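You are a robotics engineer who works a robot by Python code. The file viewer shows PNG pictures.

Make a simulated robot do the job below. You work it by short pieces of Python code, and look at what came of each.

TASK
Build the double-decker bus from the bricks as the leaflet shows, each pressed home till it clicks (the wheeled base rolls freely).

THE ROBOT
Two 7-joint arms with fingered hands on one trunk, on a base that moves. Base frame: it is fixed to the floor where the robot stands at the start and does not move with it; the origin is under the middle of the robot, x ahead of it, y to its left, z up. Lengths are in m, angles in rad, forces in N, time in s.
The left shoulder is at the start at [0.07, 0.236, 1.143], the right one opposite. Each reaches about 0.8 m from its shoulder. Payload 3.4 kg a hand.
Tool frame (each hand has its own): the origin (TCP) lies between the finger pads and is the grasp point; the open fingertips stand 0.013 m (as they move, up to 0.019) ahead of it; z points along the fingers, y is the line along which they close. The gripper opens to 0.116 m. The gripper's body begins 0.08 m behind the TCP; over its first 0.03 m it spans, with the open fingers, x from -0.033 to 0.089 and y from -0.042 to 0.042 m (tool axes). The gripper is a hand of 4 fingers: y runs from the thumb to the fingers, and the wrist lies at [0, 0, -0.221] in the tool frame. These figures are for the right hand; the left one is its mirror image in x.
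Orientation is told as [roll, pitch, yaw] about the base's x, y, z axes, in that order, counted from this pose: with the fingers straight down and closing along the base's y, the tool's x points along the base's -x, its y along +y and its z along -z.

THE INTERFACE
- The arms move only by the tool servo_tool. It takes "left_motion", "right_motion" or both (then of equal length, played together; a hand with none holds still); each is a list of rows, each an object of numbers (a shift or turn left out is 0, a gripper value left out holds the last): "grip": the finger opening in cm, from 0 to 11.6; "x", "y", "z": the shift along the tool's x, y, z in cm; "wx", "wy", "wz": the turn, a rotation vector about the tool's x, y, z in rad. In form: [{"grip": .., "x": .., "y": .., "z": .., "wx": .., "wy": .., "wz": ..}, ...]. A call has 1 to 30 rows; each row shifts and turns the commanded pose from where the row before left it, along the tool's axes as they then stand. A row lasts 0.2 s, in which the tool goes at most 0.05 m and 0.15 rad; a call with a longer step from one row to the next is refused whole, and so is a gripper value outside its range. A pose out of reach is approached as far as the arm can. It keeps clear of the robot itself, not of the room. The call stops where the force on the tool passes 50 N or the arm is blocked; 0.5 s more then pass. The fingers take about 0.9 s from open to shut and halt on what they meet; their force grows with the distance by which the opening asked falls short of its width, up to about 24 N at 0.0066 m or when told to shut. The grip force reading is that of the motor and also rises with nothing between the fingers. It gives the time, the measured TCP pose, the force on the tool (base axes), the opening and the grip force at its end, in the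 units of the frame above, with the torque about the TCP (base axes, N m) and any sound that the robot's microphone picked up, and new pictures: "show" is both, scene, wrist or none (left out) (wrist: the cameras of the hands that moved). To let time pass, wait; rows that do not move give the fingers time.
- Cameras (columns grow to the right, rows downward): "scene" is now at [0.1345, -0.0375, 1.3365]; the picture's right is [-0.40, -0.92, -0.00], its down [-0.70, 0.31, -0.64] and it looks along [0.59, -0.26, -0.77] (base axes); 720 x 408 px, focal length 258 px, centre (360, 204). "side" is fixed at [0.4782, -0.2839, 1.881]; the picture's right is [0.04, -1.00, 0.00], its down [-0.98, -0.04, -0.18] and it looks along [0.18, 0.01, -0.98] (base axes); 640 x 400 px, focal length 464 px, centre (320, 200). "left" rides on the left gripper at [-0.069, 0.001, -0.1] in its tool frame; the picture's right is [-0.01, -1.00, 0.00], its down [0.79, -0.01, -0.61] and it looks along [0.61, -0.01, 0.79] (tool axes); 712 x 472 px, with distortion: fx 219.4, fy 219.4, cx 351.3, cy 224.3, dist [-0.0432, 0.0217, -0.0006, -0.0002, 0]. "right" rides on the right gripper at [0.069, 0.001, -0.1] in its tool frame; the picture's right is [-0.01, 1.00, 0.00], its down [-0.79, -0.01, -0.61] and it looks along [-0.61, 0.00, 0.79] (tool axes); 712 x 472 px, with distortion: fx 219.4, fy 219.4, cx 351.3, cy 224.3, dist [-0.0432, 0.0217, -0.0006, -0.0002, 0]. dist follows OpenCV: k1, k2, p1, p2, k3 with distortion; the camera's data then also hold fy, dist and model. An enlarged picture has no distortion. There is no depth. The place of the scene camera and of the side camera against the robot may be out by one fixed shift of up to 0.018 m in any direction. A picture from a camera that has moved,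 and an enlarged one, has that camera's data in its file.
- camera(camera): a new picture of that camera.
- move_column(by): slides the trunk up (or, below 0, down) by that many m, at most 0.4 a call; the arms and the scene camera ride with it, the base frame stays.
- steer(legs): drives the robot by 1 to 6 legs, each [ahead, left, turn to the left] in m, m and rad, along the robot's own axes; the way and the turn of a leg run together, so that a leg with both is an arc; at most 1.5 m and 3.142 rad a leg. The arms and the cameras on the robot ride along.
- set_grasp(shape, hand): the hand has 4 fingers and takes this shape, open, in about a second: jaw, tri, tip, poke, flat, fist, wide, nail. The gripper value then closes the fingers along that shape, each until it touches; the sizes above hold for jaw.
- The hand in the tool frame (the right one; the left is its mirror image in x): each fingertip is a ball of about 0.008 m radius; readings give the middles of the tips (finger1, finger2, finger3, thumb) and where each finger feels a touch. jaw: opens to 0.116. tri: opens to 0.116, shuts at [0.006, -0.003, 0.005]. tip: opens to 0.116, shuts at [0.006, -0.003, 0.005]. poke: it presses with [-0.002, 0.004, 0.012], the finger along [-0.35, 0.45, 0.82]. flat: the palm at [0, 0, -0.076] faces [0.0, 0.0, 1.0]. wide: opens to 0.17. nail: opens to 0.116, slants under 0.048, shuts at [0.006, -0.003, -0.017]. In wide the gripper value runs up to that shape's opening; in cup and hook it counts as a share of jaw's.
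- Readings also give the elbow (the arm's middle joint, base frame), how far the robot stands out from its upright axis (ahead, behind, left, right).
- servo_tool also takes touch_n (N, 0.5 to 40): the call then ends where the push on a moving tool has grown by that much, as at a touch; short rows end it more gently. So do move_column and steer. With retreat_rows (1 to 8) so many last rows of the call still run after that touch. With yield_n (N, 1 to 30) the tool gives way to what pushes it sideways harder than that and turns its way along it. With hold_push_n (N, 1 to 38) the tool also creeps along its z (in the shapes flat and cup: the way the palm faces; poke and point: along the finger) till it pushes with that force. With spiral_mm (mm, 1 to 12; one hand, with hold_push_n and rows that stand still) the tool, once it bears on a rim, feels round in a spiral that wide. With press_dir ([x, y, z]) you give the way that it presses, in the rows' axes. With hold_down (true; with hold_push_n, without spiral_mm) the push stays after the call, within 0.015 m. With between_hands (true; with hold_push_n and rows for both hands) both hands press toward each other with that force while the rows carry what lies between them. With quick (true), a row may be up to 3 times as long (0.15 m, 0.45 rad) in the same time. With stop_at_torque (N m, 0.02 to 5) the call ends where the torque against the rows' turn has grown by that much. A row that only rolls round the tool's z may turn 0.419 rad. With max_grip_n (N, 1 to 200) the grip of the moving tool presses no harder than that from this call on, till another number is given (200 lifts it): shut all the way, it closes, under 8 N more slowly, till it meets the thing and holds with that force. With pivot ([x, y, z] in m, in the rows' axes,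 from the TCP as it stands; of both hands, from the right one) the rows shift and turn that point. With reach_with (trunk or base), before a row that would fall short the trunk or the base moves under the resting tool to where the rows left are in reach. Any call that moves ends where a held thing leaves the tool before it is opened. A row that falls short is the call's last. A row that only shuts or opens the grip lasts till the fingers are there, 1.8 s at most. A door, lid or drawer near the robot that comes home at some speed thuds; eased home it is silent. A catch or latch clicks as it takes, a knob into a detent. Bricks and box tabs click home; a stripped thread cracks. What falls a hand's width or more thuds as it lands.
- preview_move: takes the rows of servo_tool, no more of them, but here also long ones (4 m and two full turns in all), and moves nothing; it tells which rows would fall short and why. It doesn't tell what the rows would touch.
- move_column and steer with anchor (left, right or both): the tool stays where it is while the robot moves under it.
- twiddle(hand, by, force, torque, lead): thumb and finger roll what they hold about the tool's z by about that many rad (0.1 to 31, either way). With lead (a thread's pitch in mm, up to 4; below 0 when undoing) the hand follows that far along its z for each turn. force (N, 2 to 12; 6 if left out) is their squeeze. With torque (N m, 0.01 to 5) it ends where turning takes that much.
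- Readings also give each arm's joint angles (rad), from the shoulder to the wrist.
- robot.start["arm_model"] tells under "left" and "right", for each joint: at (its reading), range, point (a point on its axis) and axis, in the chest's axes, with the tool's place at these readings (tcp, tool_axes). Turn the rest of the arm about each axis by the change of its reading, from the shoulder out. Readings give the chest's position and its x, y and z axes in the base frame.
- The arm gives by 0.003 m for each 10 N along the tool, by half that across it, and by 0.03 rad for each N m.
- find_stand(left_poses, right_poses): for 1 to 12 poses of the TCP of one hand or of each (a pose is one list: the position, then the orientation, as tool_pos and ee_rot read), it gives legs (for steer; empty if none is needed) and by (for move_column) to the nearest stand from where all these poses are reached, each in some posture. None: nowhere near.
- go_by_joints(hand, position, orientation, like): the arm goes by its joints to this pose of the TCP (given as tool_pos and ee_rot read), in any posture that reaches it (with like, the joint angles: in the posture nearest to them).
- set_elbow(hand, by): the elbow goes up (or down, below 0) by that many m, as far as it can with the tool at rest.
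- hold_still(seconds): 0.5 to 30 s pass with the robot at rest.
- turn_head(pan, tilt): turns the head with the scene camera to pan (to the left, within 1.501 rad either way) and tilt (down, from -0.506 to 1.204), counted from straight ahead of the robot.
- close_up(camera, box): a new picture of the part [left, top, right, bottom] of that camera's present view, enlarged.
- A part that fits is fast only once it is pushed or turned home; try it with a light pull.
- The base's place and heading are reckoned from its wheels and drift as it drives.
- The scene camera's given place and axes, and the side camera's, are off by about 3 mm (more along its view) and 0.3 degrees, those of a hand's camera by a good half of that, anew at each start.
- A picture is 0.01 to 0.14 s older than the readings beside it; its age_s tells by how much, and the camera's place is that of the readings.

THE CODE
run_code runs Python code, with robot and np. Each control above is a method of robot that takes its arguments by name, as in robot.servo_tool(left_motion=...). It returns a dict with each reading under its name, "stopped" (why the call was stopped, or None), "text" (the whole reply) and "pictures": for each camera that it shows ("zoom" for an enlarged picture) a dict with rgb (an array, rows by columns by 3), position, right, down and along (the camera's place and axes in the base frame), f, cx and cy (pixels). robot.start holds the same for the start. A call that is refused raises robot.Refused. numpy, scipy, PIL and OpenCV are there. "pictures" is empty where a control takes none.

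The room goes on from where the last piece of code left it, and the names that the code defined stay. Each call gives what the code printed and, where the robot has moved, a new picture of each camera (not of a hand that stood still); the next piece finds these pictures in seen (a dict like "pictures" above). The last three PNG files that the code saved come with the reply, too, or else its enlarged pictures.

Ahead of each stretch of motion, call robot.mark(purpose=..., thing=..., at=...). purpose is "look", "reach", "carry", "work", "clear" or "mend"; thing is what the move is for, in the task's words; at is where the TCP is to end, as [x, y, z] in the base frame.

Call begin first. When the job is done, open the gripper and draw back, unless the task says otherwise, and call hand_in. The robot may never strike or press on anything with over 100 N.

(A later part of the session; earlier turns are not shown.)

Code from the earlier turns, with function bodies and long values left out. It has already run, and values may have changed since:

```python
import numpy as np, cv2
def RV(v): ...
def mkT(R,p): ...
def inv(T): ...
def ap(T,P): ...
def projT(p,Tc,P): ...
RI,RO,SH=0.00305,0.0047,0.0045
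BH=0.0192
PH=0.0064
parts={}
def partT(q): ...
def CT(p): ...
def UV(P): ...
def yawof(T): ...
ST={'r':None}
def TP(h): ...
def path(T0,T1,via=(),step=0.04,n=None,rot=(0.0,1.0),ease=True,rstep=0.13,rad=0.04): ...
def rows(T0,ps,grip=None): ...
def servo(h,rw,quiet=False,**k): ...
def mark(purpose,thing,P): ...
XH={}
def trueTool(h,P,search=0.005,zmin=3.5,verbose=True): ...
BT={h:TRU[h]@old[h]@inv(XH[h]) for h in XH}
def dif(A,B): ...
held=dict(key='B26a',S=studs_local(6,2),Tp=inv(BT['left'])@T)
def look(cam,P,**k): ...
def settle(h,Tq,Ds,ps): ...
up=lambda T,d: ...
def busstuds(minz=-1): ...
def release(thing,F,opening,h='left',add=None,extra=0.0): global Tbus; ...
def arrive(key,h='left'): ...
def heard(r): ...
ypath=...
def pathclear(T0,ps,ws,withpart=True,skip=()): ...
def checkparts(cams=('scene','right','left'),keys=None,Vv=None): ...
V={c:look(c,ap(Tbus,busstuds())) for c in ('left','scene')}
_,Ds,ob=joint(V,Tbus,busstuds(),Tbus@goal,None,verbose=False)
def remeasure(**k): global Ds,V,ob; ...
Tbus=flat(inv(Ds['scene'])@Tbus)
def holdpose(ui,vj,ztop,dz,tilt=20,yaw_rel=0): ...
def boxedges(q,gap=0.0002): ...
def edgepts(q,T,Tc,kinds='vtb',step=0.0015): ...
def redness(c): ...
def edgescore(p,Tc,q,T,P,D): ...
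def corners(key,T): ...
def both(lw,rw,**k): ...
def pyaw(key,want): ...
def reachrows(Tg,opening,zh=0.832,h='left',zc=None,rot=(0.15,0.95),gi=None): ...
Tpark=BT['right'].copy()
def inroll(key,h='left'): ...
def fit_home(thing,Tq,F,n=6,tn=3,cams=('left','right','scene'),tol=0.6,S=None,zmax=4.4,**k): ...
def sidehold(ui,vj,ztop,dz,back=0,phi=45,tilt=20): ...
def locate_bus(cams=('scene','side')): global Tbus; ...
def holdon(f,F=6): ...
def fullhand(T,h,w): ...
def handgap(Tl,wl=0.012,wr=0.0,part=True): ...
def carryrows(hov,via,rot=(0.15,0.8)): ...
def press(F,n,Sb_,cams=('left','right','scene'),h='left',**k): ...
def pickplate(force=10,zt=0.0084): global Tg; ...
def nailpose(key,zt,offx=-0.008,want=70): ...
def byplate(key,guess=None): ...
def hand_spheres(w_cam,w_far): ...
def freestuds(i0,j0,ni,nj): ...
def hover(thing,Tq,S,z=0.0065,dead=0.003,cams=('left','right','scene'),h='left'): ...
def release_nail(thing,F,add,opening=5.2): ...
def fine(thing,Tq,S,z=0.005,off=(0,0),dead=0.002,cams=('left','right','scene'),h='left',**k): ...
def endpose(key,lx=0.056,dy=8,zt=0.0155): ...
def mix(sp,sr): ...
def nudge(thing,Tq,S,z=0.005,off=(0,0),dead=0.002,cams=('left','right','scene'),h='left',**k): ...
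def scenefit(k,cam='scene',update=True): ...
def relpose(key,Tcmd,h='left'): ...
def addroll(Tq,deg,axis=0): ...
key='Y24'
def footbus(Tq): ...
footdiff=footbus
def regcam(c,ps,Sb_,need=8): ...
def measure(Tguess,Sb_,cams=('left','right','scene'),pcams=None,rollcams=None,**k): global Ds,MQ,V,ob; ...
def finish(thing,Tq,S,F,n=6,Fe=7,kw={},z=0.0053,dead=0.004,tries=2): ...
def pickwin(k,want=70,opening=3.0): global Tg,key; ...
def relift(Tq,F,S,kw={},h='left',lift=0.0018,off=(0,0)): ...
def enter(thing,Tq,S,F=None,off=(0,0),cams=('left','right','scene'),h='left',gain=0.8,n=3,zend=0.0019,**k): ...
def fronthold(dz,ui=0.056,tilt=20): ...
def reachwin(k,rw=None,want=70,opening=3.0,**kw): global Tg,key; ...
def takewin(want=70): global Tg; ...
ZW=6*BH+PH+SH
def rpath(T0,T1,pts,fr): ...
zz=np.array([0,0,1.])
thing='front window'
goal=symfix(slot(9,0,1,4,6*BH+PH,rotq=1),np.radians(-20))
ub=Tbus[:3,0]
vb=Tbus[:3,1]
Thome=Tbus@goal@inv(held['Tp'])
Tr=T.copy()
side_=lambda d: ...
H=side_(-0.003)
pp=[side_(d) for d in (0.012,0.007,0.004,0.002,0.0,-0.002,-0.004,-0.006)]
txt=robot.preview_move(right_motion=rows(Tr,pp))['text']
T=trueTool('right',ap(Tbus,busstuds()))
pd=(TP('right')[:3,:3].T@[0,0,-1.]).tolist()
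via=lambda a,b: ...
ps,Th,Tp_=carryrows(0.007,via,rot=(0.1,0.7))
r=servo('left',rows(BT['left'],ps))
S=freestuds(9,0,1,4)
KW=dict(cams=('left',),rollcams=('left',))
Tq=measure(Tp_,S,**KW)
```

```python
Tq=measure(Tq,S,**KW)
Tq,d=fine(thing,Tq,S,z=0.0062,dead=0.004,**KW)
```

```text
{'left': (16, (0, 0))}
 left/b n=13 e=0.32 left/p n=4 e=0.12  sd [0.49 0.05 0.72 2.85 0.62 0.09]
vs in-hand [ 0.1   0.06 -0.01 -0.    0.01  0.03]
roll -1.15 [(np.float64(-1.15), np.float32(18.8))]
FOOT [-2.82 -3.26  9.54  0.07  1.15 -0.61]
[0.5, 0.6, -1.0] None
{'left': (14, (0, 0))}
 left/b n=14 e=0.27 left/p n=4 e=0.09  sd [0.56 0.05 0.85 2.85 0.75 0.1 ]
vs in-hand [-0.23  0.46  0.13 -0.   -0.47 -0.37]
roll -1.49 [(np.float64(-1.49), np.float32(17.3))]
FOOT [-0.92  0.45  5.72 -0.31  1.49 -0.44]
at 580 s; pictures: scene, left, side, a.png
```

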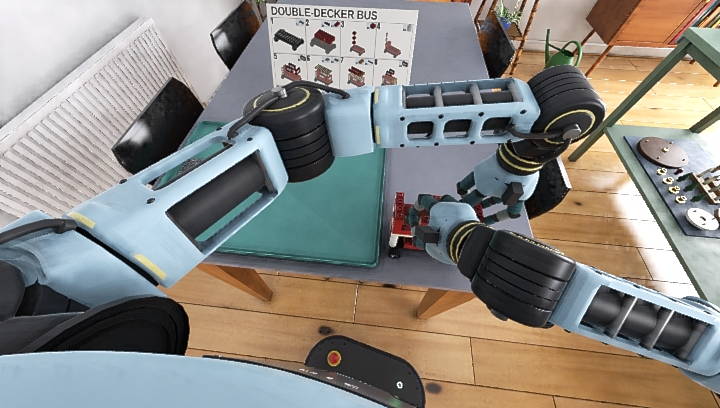

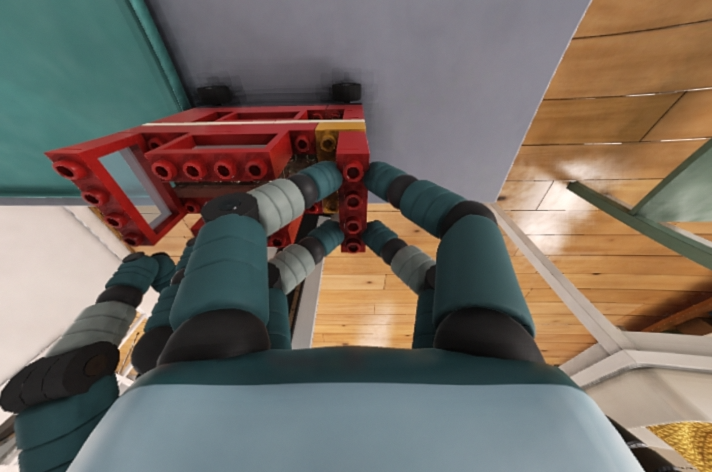

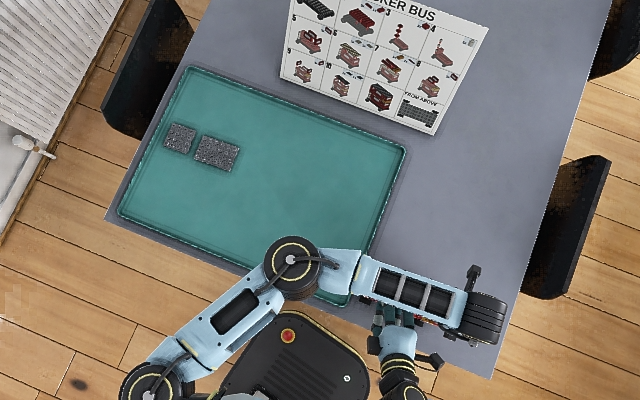

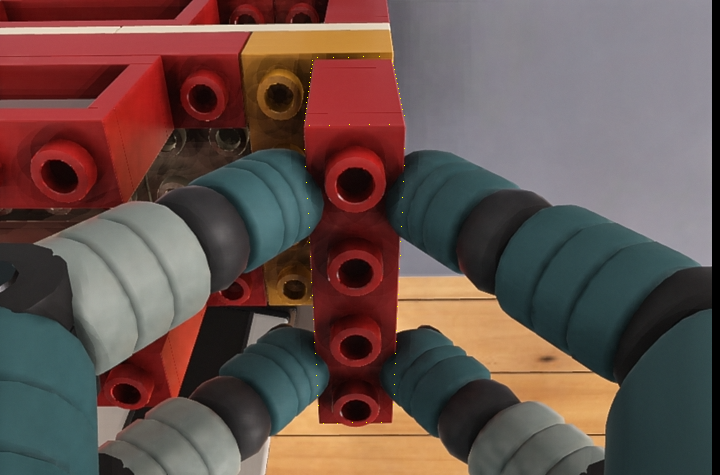

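```python
Tq,d=nudge(thing,Tq,S,z=0.0056,dead=0.012,**KW); print(ST['r']['right_ft_force'],ST['r']['left_fingertips'])
```

```text
[-0.4, -0.6, -0.4] None
{'left': (14, (0, 0))}
 left/b n=14 e=0.31 left/p n=4 e=0.11  sd [0.56 0.05 0.86 2.85 0.77 0.1 ]
vs in-hand [ 0.2   0.   -0.32 -0.   -0.29 -0.  ]
roll -1.26 [(np.float64(-1.26), np.float32(20.5))]
FOOT [-1.16 -0.71  5.84 -0.56  1.26  0.07]
[-1.0, -0.6, 5.4] [[-0.0193, 0.0116, 0.0042], [0.019, 0.0119, 0.0043], [0.0196, -0.0127, 0.0037], [-0.0186, -0.0131, 0.0035]]
at 580 s; pictures: scene, side, a.png
```

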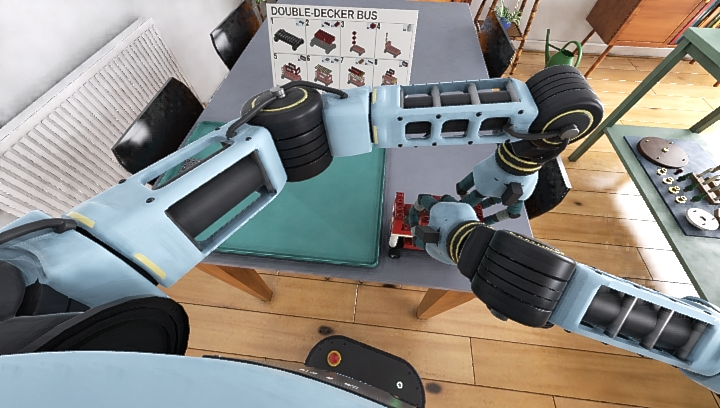

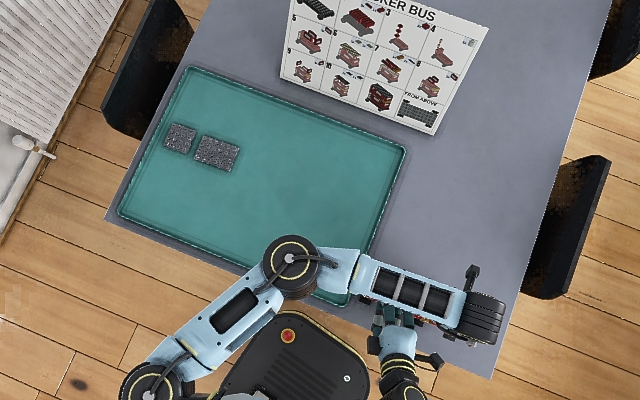

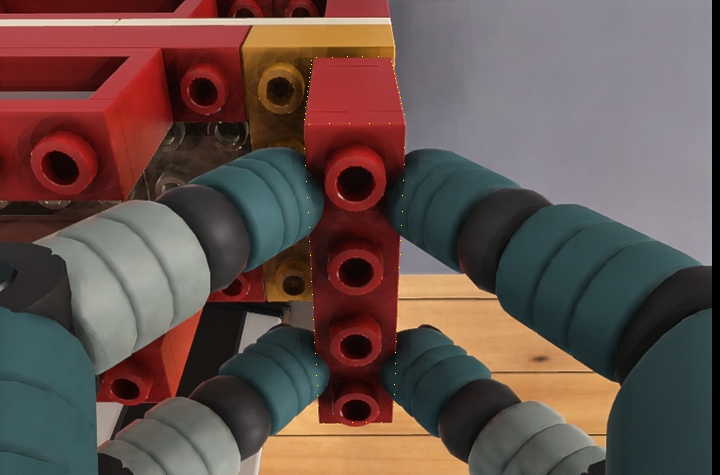

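```python
from scipy.optimize import least_squares
print([(o[0],o[3],len(o[4])) for o in ob])
def edgefit(Tq,h='left',hw=0.0080,zfix=None):
    q=parts[held['key']]; L=q['n']*0.008-0.0001; H=SH+q['h']
    p=look(h,ap(inv(Ds[h]),corners(held['key'],Tq)),tiles=False)[0]; Tc=Ds[h]@CT(p)
    sx=np.sign(ap(inv(Tq),Tc[:3,3])[0]); x=sx*L
    im=np.log(cv2.GaussianBlur(p['rgb'].astype(np.float32),(0,0),0.8)+12)
    E=[([x,y,-H],[0,1,0]) for y in np.linspace(-0.006,0.006,9)]+[([x,s*hw,z],[0,0,1]) for s in (-1,1) for z in np.linspace(-H+0.002,-SH-0.006,12)]
    P=np.array([e[0] for e in E]); D=np.array([e[1] for e in E],float)
    uv=projT(p,Tc,ap(Tq,P)); t=projT(p,Tc,ap(Tq,P+D*0.0005))-uv; t/=np.linalg.norm(t,axis=1)[:,None]; n=np.c_[-t[:,1],t[:,0]]
    ss=np.arange(-6,6.01,0.25); M=[]; w=[]
    for u,nn in zip(uv,n):
        xy=u+ss[:,None]*nn; v=cv2.remap(im,xy[:,0].astype(np.float32)[None],xy[:,1].astype(np.float32)[None],cv2.INTER_LINEAR)[0]
        g=np.linalg.norm(v[8:]-v[:-8],axis=1); s=ss[4:-4]; i=g.argmax(); m=(np.abs(s-s[i])<1.6)
        M.append(u+nn*(s[m]*g[m]**2).sum()/(g[m]**2).sum()); w.append(1.0 if g[i]>0.2 and 0<i<len(g)-1 else 0.0)
    M=np.array(M); w=np.array(w)*0.35
    so=[o for o in ob if o[0]==0 and o[3]==1]
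    def TT(a): return Tq@mkT(RV(a[3:]),a[:3])
    def res(a):
        T=TT(a); r=[(((projT(p,Tc,ap(T,P))-M)*n).sum(1))*w]
        for o in so: r.append((projT(o[1],Ds[h]@CT(V[h][0]),ap(T,o[4]))-o[5]).ravel())
        r.append(a[:3]/0.003*0.3); r.append(a[3:]/0.03*0.3)
        return np.concatenate(r)
    s=least_squares(res,np.zeros(6),loss='soft_l1',f_scale=0.5,x_scale=[1e-3]*3+[1e-2]*3)
    T=TT(s.x); e=((projT(p,Tc,ap(T,P))-M)*n).sum(1)
    print('edges',[(int((w[i]>0).sum()),round(float(np.median(e[i][w[i]>0])),2) if (w[i]>0).any() else None) for i in (slice(0,9),slice(9,21),slice(21,33))],'studs',np.abs(res(s.x)[33:-6]).max().round(2),'start',np.abs(res(np.zeros(6))[33:-6]).max().round(2),'FOOT*',footbus(T))
    return T
Te=edgefit(Tq)
```

```text
[(0, 0, 7), (0, 0, 7), (0, 1, 4)]
edges [(9, 0.71), (12, 0.97), (12, -1.68)] studs 0.38 start 0.17 FOOT* [-0.99 -1.24  5.33 -0.82  1.02  0.1 ]
at 580 s; pictures: 3163_zoom.png
```

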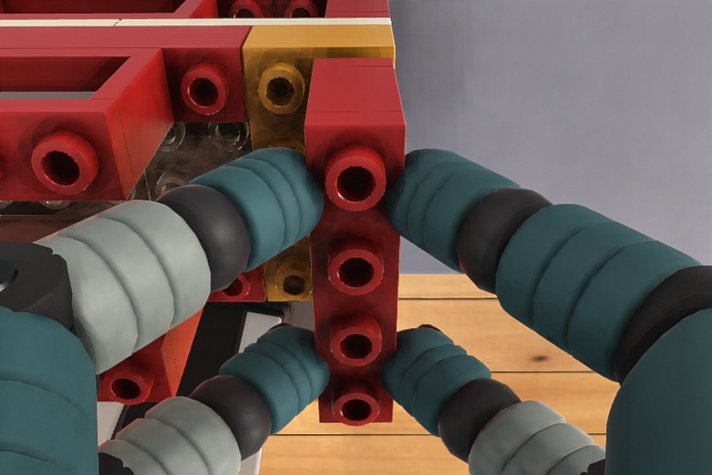

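```python
for hw in (0.0079,0.0078,0.0077): Te=edgefit(Tq,hw=hw)
print([dif(Tq,Te)], held['Tp'][:3,3]*1000, held['Tp'][:3,2])
```

```text
edges [(9, 0.47), (12, 0.62), (12, -1.08)] studs 0.28 start 0.17 FOOT* [-1.01 -1.17  5.42 -0.81  1.04  0.11]
edges [(9, 0.25), (12, 0.25), (12, -0.56)] studs 0.2 start 0.17 FOOT* [-1.02 -1.1   5.51 -0.79  1.05  0.13]
edges [(9, -0.17), (12, -0.2), (12, -0.1)] studs 0.22 start 0.17 FOOT* [-1.02 -1.02  5.61 -0.77  1.06  0.13]
[array([ 0.15, -0.01, -0.22,  0.2 , -0.21,  0.06])] [-0.7213 -1.0062 -4.4415] [ 0.0008 -0.0066 -1.    ]
at 580 s; pictures: 3165_zoom.png, 3167_zoom.png, 3169_zoom.png
```

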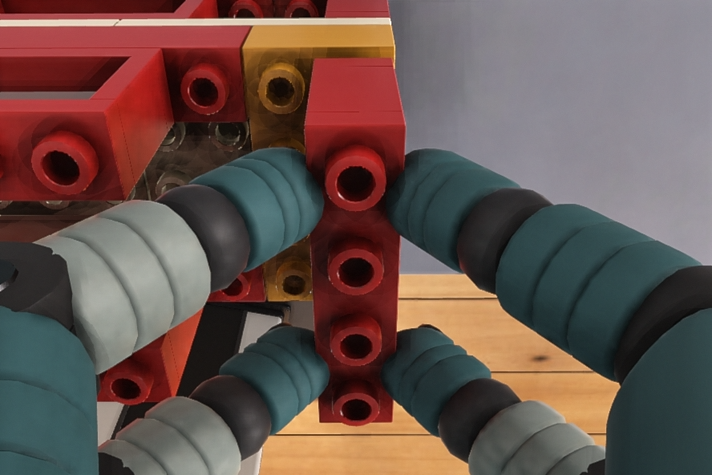

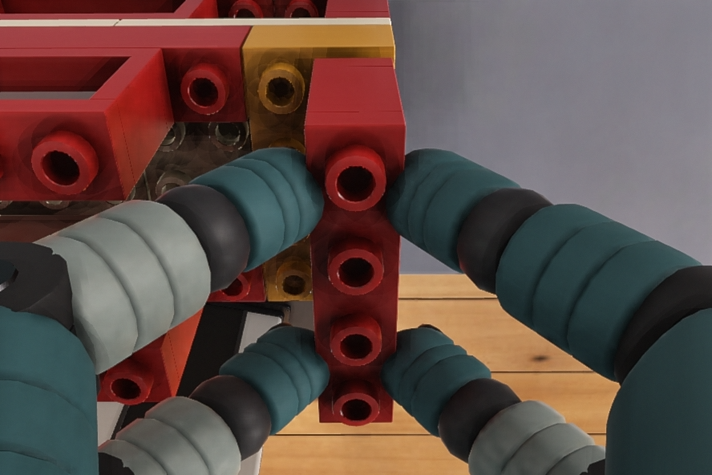

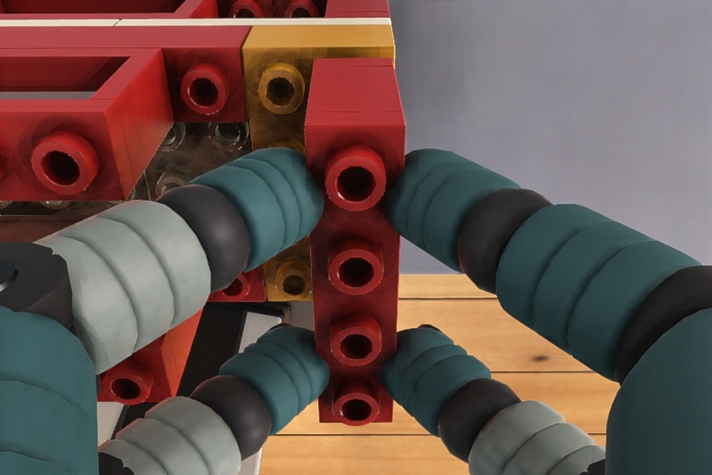

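```python
def shift(dx,dy,dz=0,h='left'):
    s=BT[h][:3,:3].T@(Tbus[:3,:3]@np.array([dx,dy,dz]))/10
    return servo(h,[dict(x=s[0],y=s[1],z=s[2])])
_measure_std=measure
def measure_e(Tguess,Sb_,**k):
    Tq=_measure_std(Tguess,Sb_,**k); T=edgefit(Tq,hw=0.0077)
    return mkT(np.eye(3),Tbus[:3,1]*0.00015)@T
settle('left',Te,Ds,V['left'])
r=shift(1.05,0.85,-0.2)
Tq=measure_e(up(Tbus@goal,0.005),S,**KW); d=footdiff(Tq); print(d,r['right_ft_force'])
```

```text
left t=581.1 uvz [0.3545 0.6003 0.92  ] rp [0.008 0.009] yaw -20.66 F [-0.1, -0.3, 0.1] M [0.0, 0.02, 0.01] w 0.0134 g 23.5 | left_touch: [[-0.0181, 0.0071, 0.0043], [0.0184, 0.0074, 0.0039], [0.0189, -0.0096, 0.0038], [-0.0181, -0.0081, 0.0046]] ; left joints allow a turn about the tool's z of: [2.793, -3.142]
{'left': (14, (0, 0))}
 left/b n=14 e=0.35 left/p n=4 e=0.08  sd [0.55 0.05 0.85 2.85 0.75 0.1 ]
vs in-hand [-0.18  0.02  0.27  0.    0.28 -0.07]
roll -1.26 [(np.float64(-1.26), np.float32(20.1))]
FOOT [ 0.52  0.59  4.61 -0.52  1.26  0.07]
edges [(9, 0.37), (12, 0.48), (12, -0.6)] studs 0.24 start 0.12 FOOT* [ 0.55  0.85  4.76 -0.3   1.21  0.11]
[ 0.55  1.    4.76 -0.3   1.21  0.11] [-0.4, -0.4, 6.1]
at 581 s; pictures: scene, side, a.png
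```

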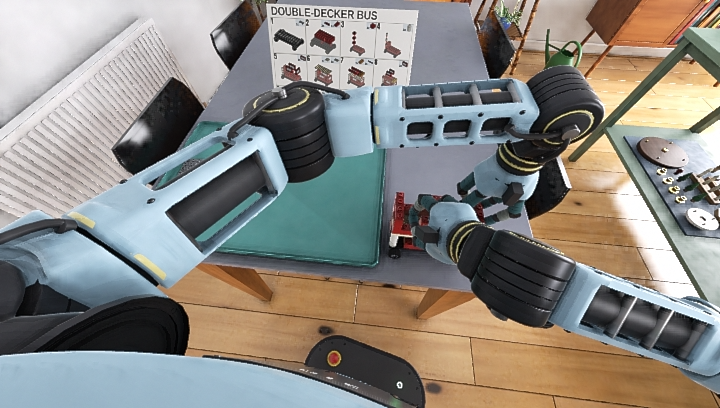

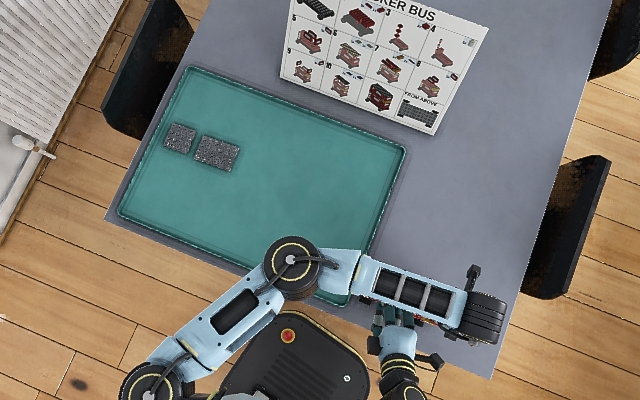

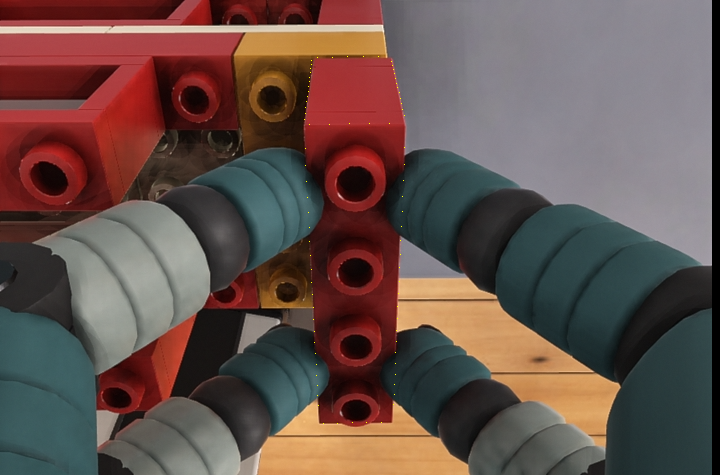

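```python
def shifts(L,h='left',**k):
    out=[]
    for v in L:
        s=BT[h][:3,:3].T@(Tbus[:3,:3]@np.array(v,float))/10; out.append(dict(x=s[0],y=s[1],z=s[2]))
    return servo(h,out,**k)
r=shifts([(-0.3,-0.45,-0.2),(-0.15,-0.25,-0.8),(-0.05,-0.05,-0.9),(0,0,-0.9)])
Tq=measure_e(up(Tbus@goal,0.003),S,**KW); d=footdiff(Tq); print(d,r['right_ft_force'])
```

```text
left t=582.0 uvz [0.355  0.601  0.9175] rp [0.008 0.009] yaw -20.66 F [1.1, 0.1, 1.3] M [0.01, -0.06, -0.05] w 0.0138 g 23.8 | left_touch: [[-0.019, 0.0072, 0.0038], [0.0184, 0.0065, 0.0038], [0.0182, -0.0095, 0.0037], [-0.0181, -0.0084, 0.0037]] ; left joints allow a turn about the tool's z of: [2.967, -3.142]
{'left': (14, (0, 0))}
 left/b n=14 e=0.29 left/p n=4 e=0.13  sd [0.56 0.05 0.88 2.85 0.77 0.1 ]
vs in-hand [-0.14 -0.04  0.32  0.    0.57  0.  ]
roll -1.38 [(np.float64(-1.38), np.float32(20.0))]
FOOT [-0.33 -0.14  3.23 -0.17  1.38  0.13]
edges [(9, 0.49), (12, 0.69), (12, -0.9)] studs 0.46 start 0.18 FOOT* [-0.31  0.55  3.66  0.36  1.34  0.17]
[-0.31  0.7   3.66  0.36  1.34  0.17] [-0.5, 0.6, 5.0]
at 582 s; pictures: scene, side, a.png
```

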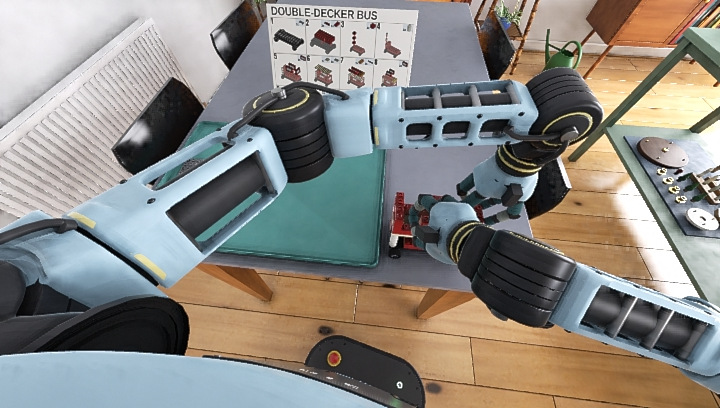

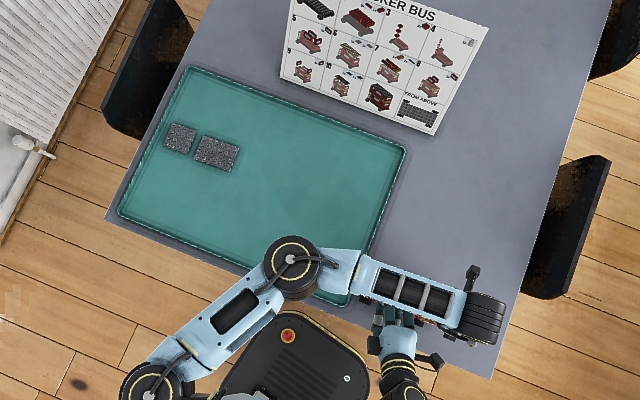

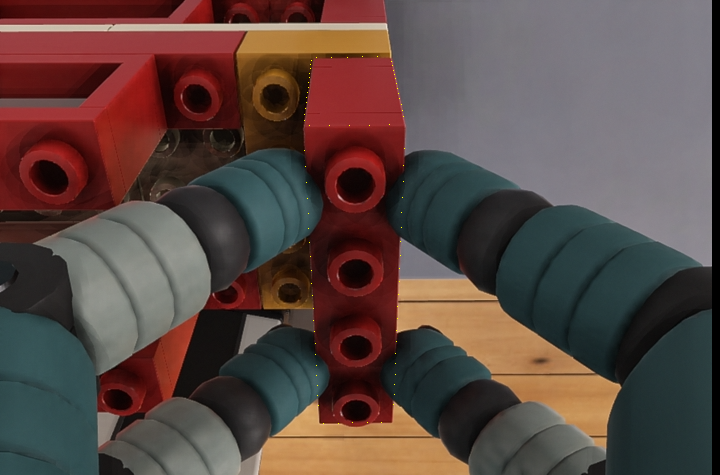

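```python
Tq,d,r=press(21,6,S,**KW); print(heard(r),r['right_ft_force']); Te=edgefit(Tq,hw=0.00775)
```

```text
left t=583.5 uvz [0.3541 0.5985 0.9125] rp [0.005 0.004] yaw -20.77 F [0.9, 0.4, 20.3] M [0.03, 0.0, -0.04] w 0.0144 g 23.8 | left_touch: [[-0.0195, 0.0081, 0.004], [0.0176, 0.0076, 0.004], [0.019, -0.0096, 0.0031], [-0.018, -0.0073, 0.0028]] ; left joints allow a turn about the tool's z of: [2.967, -3.142] ; heard: click
{'left': (14, (0, 0))}
 left/b n=14 e=0.34 left/p n=4 e=0.11  sd [0.56 0.05 0.86 2.85 0.75 0.1 ]
vs in-hand [-0.24 -0.35  1.6  -0.    0.7   0.05]
roll -1.15 [(np.float64(-1.15), np.float32(18.5))]
FOOT [-0.45 -0.   -0.18  0.13  1.15  0.07]
['heard: click'] [0.6, -1.2, 6.5]
edges [(9, 0.04), (12, -0.15), (12, -0.25)] studs 0.25 start 0.66 FOOT* [-0.31 -0.58 -0.57 -0.18  1.    0.15]
at 584 s; pictures: scene, left, side, a.png
```

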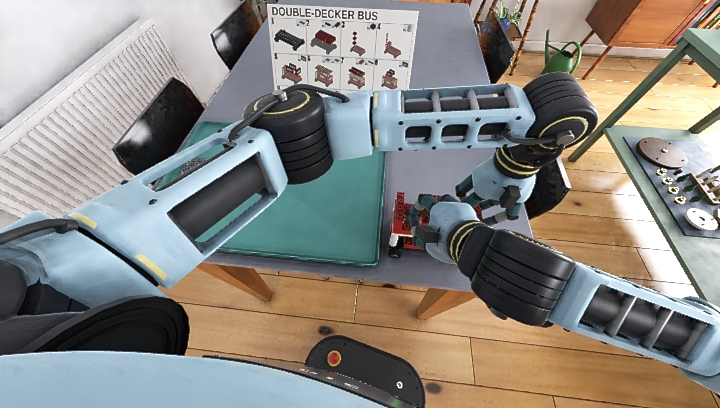

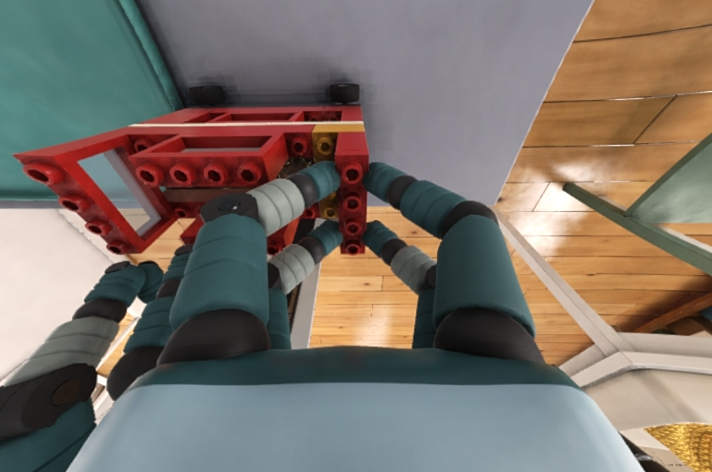

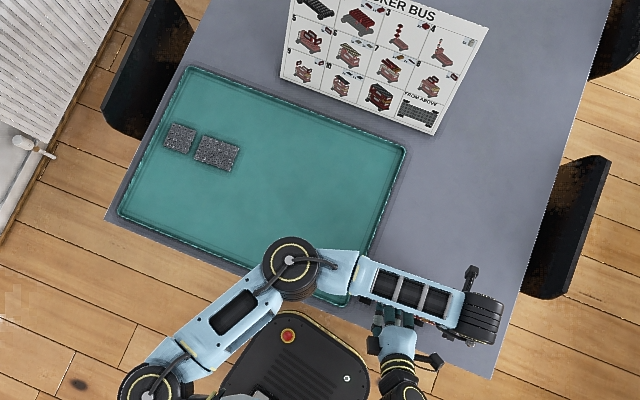

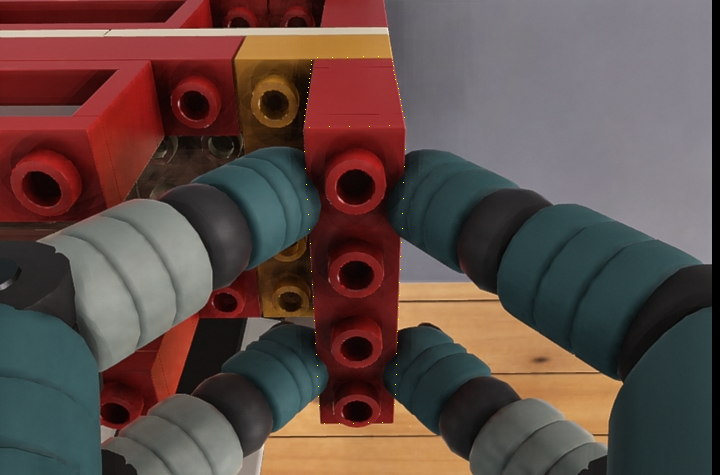

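```python
ok=release(thing,20.3,2.5,add=('W1',9,0,1,4,4*BH+PH,6*BH+PH)); assert ok
key='G44'; thing='small grey roof plate'
Tg=nailpose(key,-0.007,offx=-0.008); T1=Tg.copy(); T1[2,3]=0.825
a=BT['left'][:3,3]; b=T1[:3,3]
pl=ypath(BT['left'],T1,[a+zz*0.038,a+zz*0.04+vb*0.09+ub*0.005,a-ub*0.16+vb*0.13+zz*0.03,b+zz*0.04],step=0.045,rot=(0.3,0.95),rad=0.02)
print(len(pl),pathclear(pl[0],pl[1:],(0.026,0.026),withpart=False),min((handgap(T_,wl=0.026,part=False) for T_ in pl),key=lambda x:x[0]),np.degrees(yawof(T1)))
print([UV(T_[:3,3]).round(3) for T_ in pl[:4]])
lw=rows(BT['left'],pl)
ps_=look('right',ap(Tbus,busstuds())); bb=regcam('right',ps_,busstuds(),need=99); Tr=bb[1]@CT(ps_[0])@inv(XH['right']); print(bb[0],dif(BT['right'],Tr))
Tpark2=up(Tpark,0.05); p0=Tr[:3,3]; p1=Tpark2[:3,3]
pts=[p0+zz*0.008,p0+zz*0.024,p0+zz*0.04+ub*0.012]; last=pts[-1]
pts+=[last+(p1-last)*f for f in (0.14,0.3,0.47,0.64,0.8,0.93,1.0)]
pr=rpath(Tr,Tpark2,pts,[0,0,0.08,0.22,0.37,0.52,0.67,0.82,0.94,1])
print(pathclear(pr[1],pr[2:6],(0.0,0.0),withpart=False),pathclear(pr[5],pr[6:],(0.08,0.08),withpart=False))
rw=[{}]*(len(lw)-len(pr))+rows(Tr,pr,{6:8.0}); print(len(lw),len(rw))
print(robot.preview_move(left_motion=lw,right_motion=rw)['text'])
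```

```text
left t=585.4 uvz [0.3532 0.5993 0.9119] rp [0.01  0.008] yaw -20.66 F [-0.1, 0.0, 0.8] M [0.02, -0.01, -0.01] w 0.0238 g 0.0 | left joints allow a turn about the tool's z of: [2.967, -3.142]
[[-0.0185, 0.02, 0.0054], [0.0187, 0.0193, 0.0047], [0.0188, -0.0198, 0.0056], [-0.0174, -0.0203, 0.0051]]
free
22 (np.float64(0.014850022878689011), '@W1', 0, 21) (np.float64(11.0), array([0.311, 0.58 , 0.98 ])) 72.58822619352301
[array([0.356, 0.598, 0.935]), array([0.358, 0.634, 0.952]), array([0.358, 0.676, 0.953]), array([0.322, 0.697, 0.951])]
12 [ 0.37  1.67  0.38  0.2   0.06 -0.13]
(1, None) (np.float64(0.04189302353804919), '@W1', 0, 4)
22 22
every row is in reach
left fingertips at the last pose, as now bent (base frame): [[0.815, 0.111, 0.815], [0.804, 0.074, 0.815], [0.842, 0.063, 0.815], [0.853, 0.098, 0.815]]
right fingertips at the last pose, as now bent (base frame): [[0.389, -0.681, 0.958], [0.399, -0.646, 0.971], [0.409, -0.65, 0.971], [0.399, -0.684, 0.957]]
at 585 s; pictures: scene, left, side, 3201_zoom.png, 3202_zoom.png, 3203_zoom.png
```

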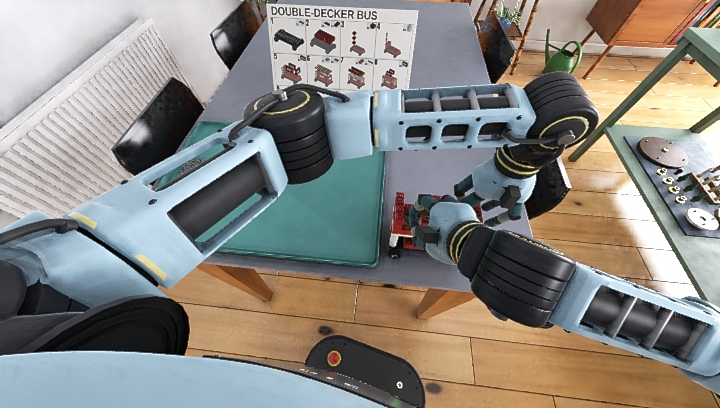

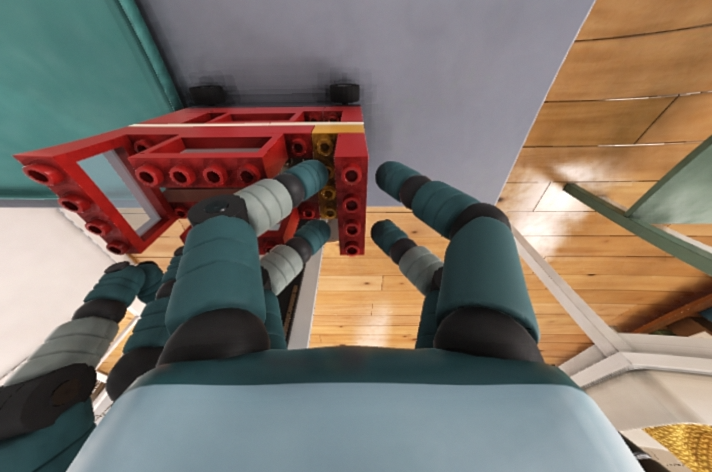

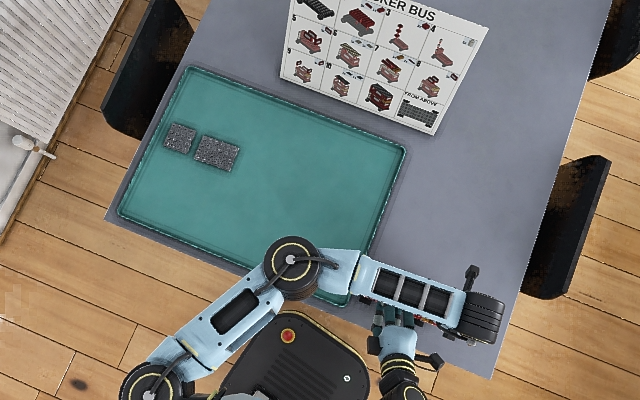

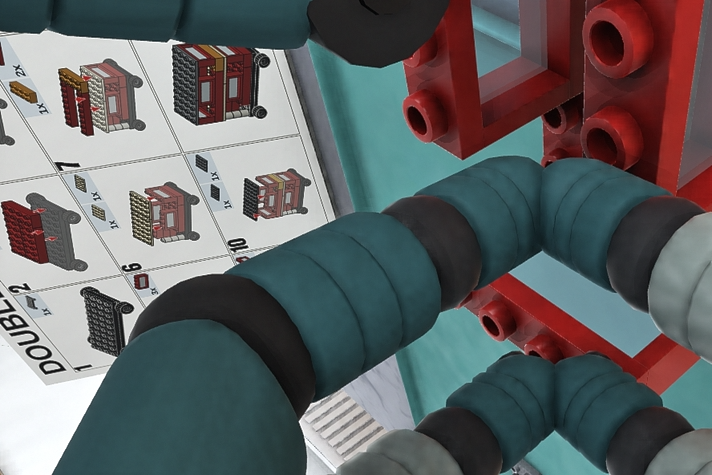

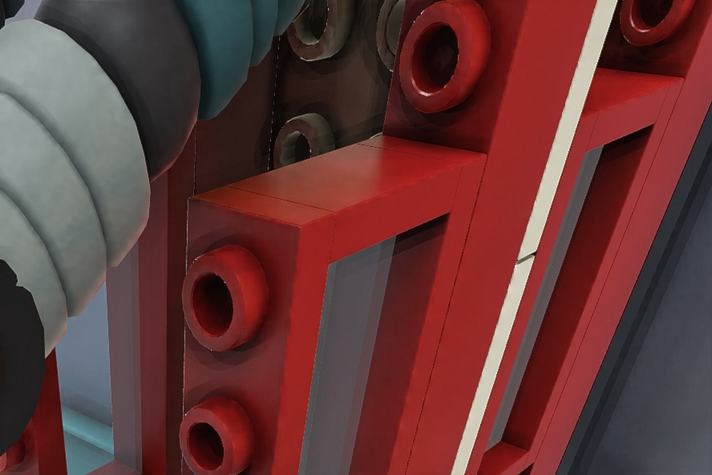

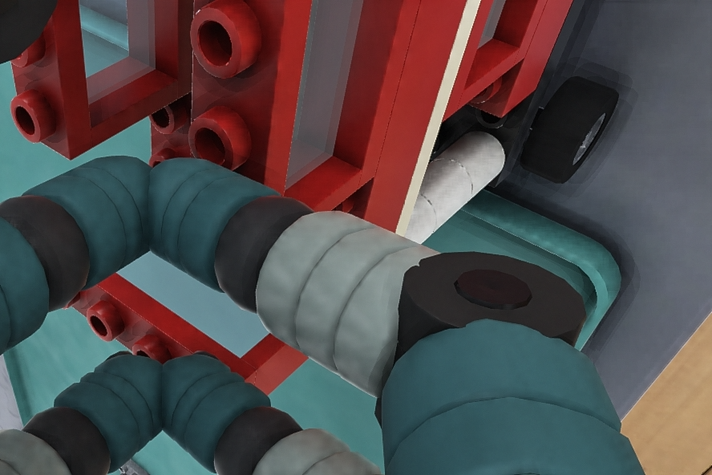

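```python
mark('reach',thing,Tg[:3,3])
r=both(lw,rw,max_grip_n=12); BT['left']=T1; BT['right']=Tpark2; print(r['stopped']); assert not r['stopped']
ST['r']=robot.set_grasp(shape='nail',hand='left'); print(ST['r']['left_fingertips'])
print(arrive(key)); print(UV(Tbus[:3,3]),np.degrees(yawof(Tbus)))
Vv=checkparts(('scene','right'),['W1','W2','W3','W4'])
```

```text
t 591.2 None L [0.6, 0.1, 0.3] 0.0252 R [0.2, 0.7, 1.3] 0.0801 []
None
[[-0.0191, 0.0638, 0.0048], [0.0182, 0.0645, 0.0042], [0.0192, -0.0638, 0.0045], [-0.0179, -0.0645, 0.0049]]
left pnp [-0.0015  0.0003 -0.0003  0.0016  0.002  -0.0013] 34 0.087
arrive [ 3.59  0.88  7.1  -0.26  0.38 -0.08]
refit G44 16 0.11 [-0.01 -0.04 -0.03 -0.01 -0.05 -0.03]
bus scene 29 0.23 peak 15.5/6.3 [0.2819 0.5966 0.798 ] [-0.24 -0.47  1.14  0.17  0.01  0.12]
bus side 32 0.16 peak 14.3/6.3 [0.2819 0.5968 0.7992] [-0.24 -0.28  2.3   0.04 -0.01  0.09]
True
[0.2819 0.5966 0.7969] 70.13807247674133
W2 [-0.13  0.06  0.09  0.   -0.16 -0.07]
W4 [-0.11 -0.32  0.06  0.   -0.11  0.08]
W3 [ 0.05  0.18 -0.11 -0.11  0.   -0.03]
W1 [ 0.36  0.11 -0.09 -0.06 -0.    0.15]
at 592 s; pictures: scene, right, left, side, 3216_zoom.png, 3218_zoom.png, 3220_zoom.png
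```

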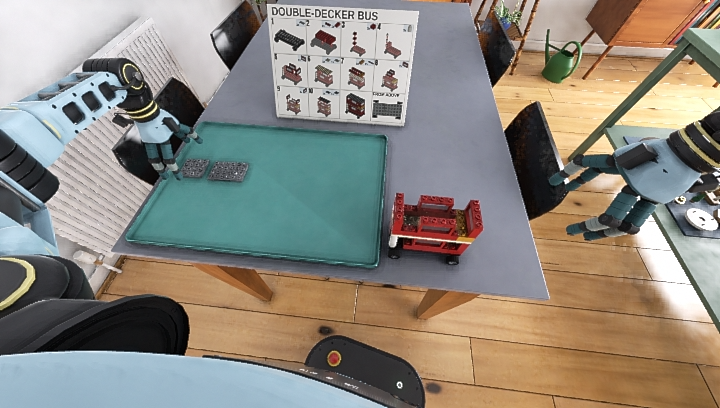

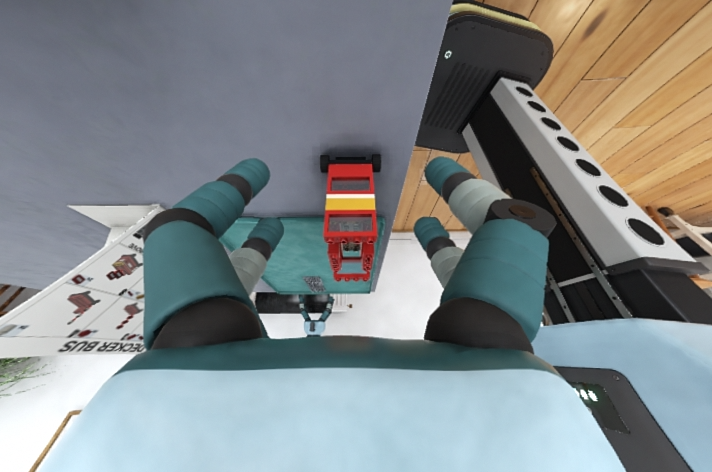

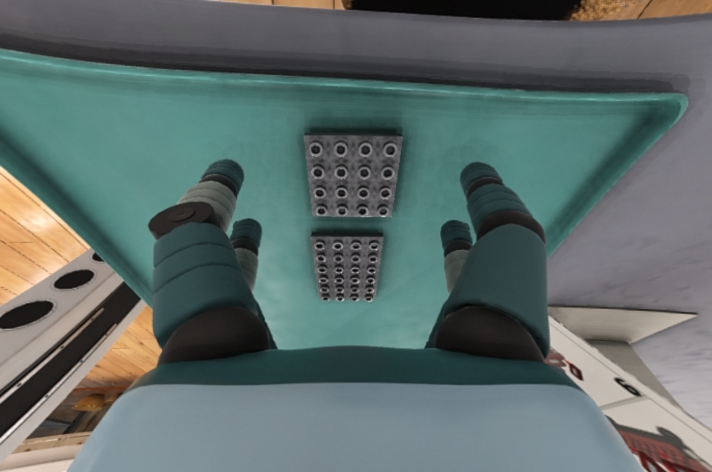

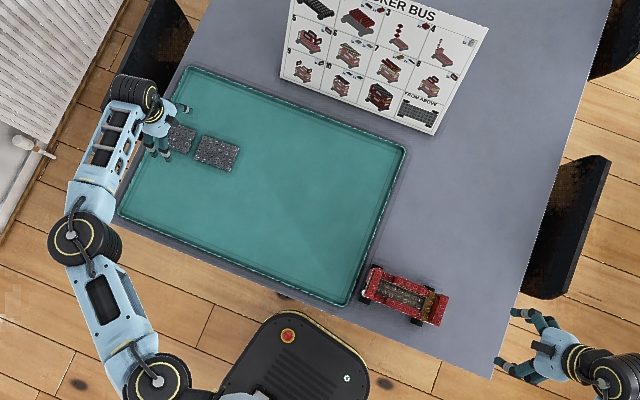

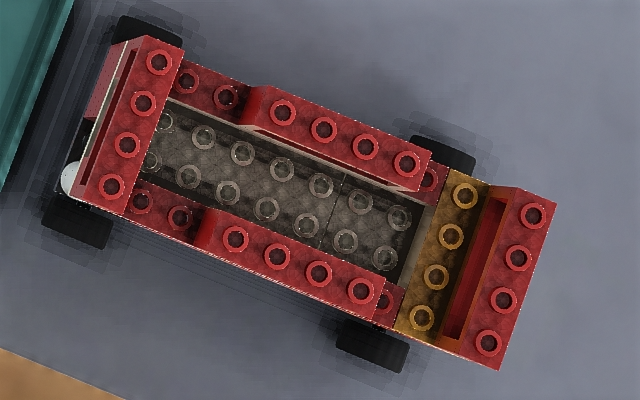

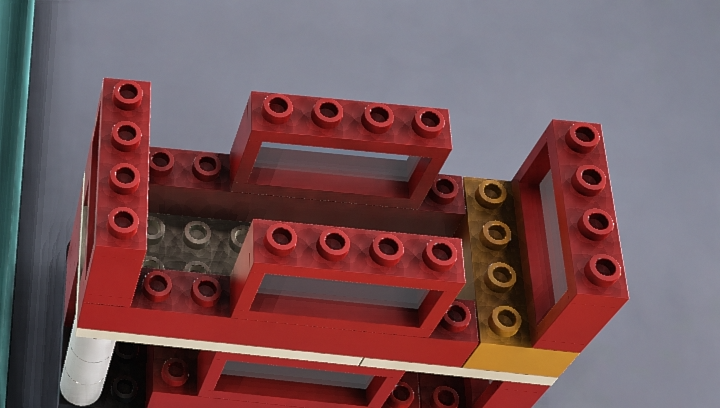

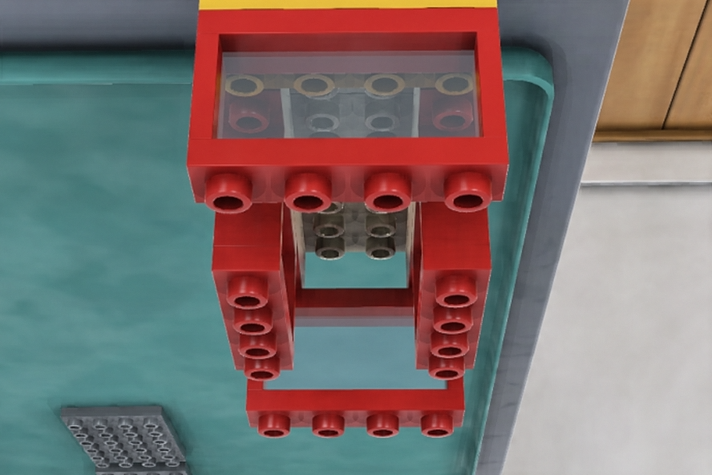

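```python
Tg=nailpose(key,-0.007,offx=-0.008); z0=BT['left'][2,3]-Tg[2,3]
Tt=lambda z: up(Tg,z)
pp=[path(BT['left'],Tt(z0-0.006),n=2)[0],Tt(z0-0.006),Tt(z0-0.012),Tt(0.030),Tt(0.022),Tt(0.013),Tt(0.006)]
r=servo('left',rows(BT['left'],pp,{0:5.2}),max_grip_n=24); BT['left']=pp[-1]; print(r['left_fingertips'])
byplate(key,partT(parts[key])); print(dif(up(Tg,0.006),BT['left']))
```

```text
left t=594.1 uvz [-0.3676  0.7517  0.7764] rp [-0.004 -0.003] yaw 72.57 F [-0.9, 1.0, -0.1] M [0.03, 0.0, -0.01] w 0.0519 g 0.1 | left joints allow a turn about the tool's z of: [2.793, -3.142]
[[-0.0196, 0.0308, -0.0111], [0.0191, 0.0309, -0.0106], [0.0182, -0.0296, -0.0113], [-0.0181, -0.031, -0.0109]]
inhand 15 0.09 [ 0.62 -1.28 -1.99 -0.13 -0.46 -0.11]
plate in tool [8.6191 1.2782 0.9907] [-0.008  -0.0023 -1.    ] err [-0.61 -1.26 -8.06  0.13 -0.46 -0.11]
[-0.61 -1.26 -2.06  0.13 -0.46 -0.11]
at 594 s; pictures: scene, left, side, 3224_zoom.png
```

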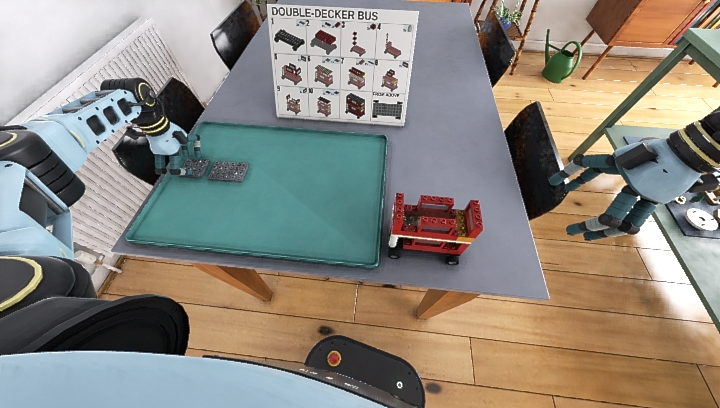

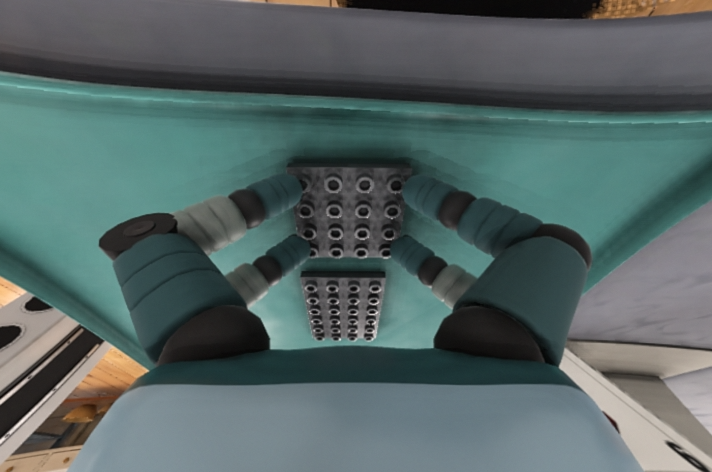

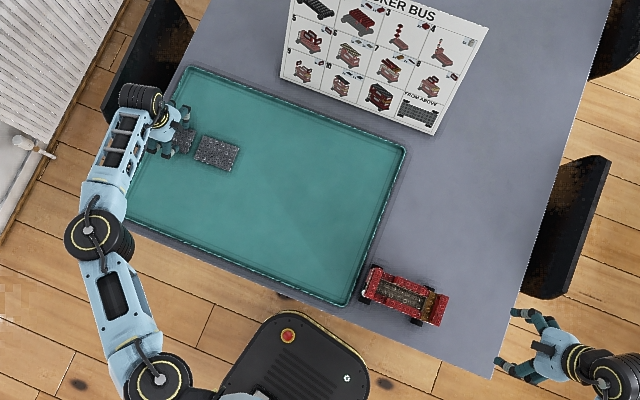

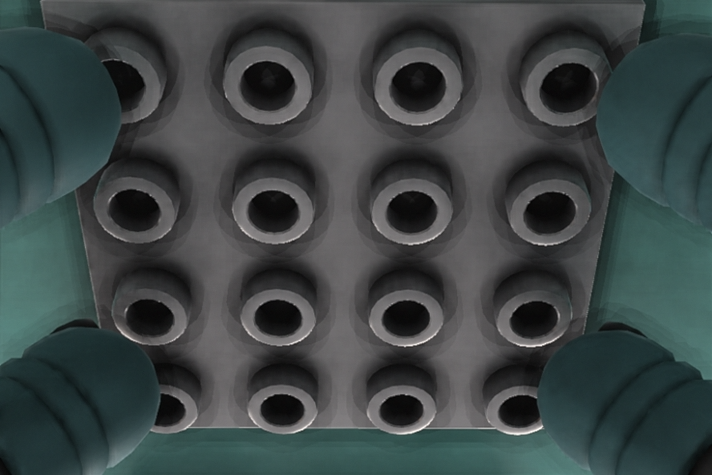

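```python
def nailgrip(key,thing,Tg):
    mark('reach',thing,Tg[:3,3])
    r=servo('left',rows(BT['left'],[up(Tg,0.0045),up(Tg,0.002),up(Tg,0.0),up(Tg,-0.002)]))
    BT['left']=up(Tg,-0.0005); byplate(key,partT(parts[key])); e=dif(Tg,BT['left'])
    if not (3<r['left_ft_force'][2]<13 and abs(e[1])<1.2 and abs(e[0])<1.8): print('CHECK'); return False
    r=servo('left',[dict(grip=4.0),{},{},{}],max_grip_n=8); print(r['left_fingertips'])
    byplate(key,partT(parts[key])); return True
print(nailgrip(key,thing,Tg))
```

```text
left t=595.4 uvz [-0.365  0.751  0.77 ] rp [-0.005  0.008] yaw 72.79 F [-0.7, -0.4, 5.2] M [0.02, 0.0, 0.02] w 0.0515 g 0.0 | left_touch: [[-0.0174, 0.0279, -0.0057], [0.0179, 0.0278, -0.0056], [0.018, -0.0279, -0.0056], [-0.0172, -0.0277, -0.0065]] ; left joints allow a turn about the tool's z of: [2.793, -3.142]
inhand 15 0.17 [ 0.16  0.2  -1.43 -0.19  0.18 -0.14]
plate in tool [ 8.1609 -0.1987 -6.0728] [ 0.0031 -0.0033 -1.    ] err [-0.14  0.2  -0.9   0.19  0.18 -0.14]
left t=596.6 uvz [-0.365   0.751   0.7701] rp [-0.002  0.004] yaw 72.79 F [0.2, 0.0, 6.8] M [0.0, 0.09, 0.03] w 0.0494 g 8.9 | left_touch: [[-0.0159, 0.0281, -0.0047], [0.0163, 0.028, -0.0043], [0.0172, -0.0288, -0.0038], [-0.0158, -0.0294, -0.0034]] ; left joints allow a turn about the tool's z of: [2.793, -3.142]
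[[-0.0179, 0.0292, -0.0131], [0.0186, 0.0293, -0.0122], [0.0192, -0.029, -0.0137], [-0.019, -0.0289, -0.0129]]
inhand 11 0.09 [-0.09 -0.06 -0.03  0.12 -0.04 -0.02]
plate in tool [ 8.074  -0.1377 -6.0438] [ 0.0025 -0.0012 -1.    ] err [-0.06  0.15 -0.94  0.07  0.14 -0.17]
True
at 597 s; pictures: scene, left, side, 3228_zoom.png, 3231_zoom.png
```

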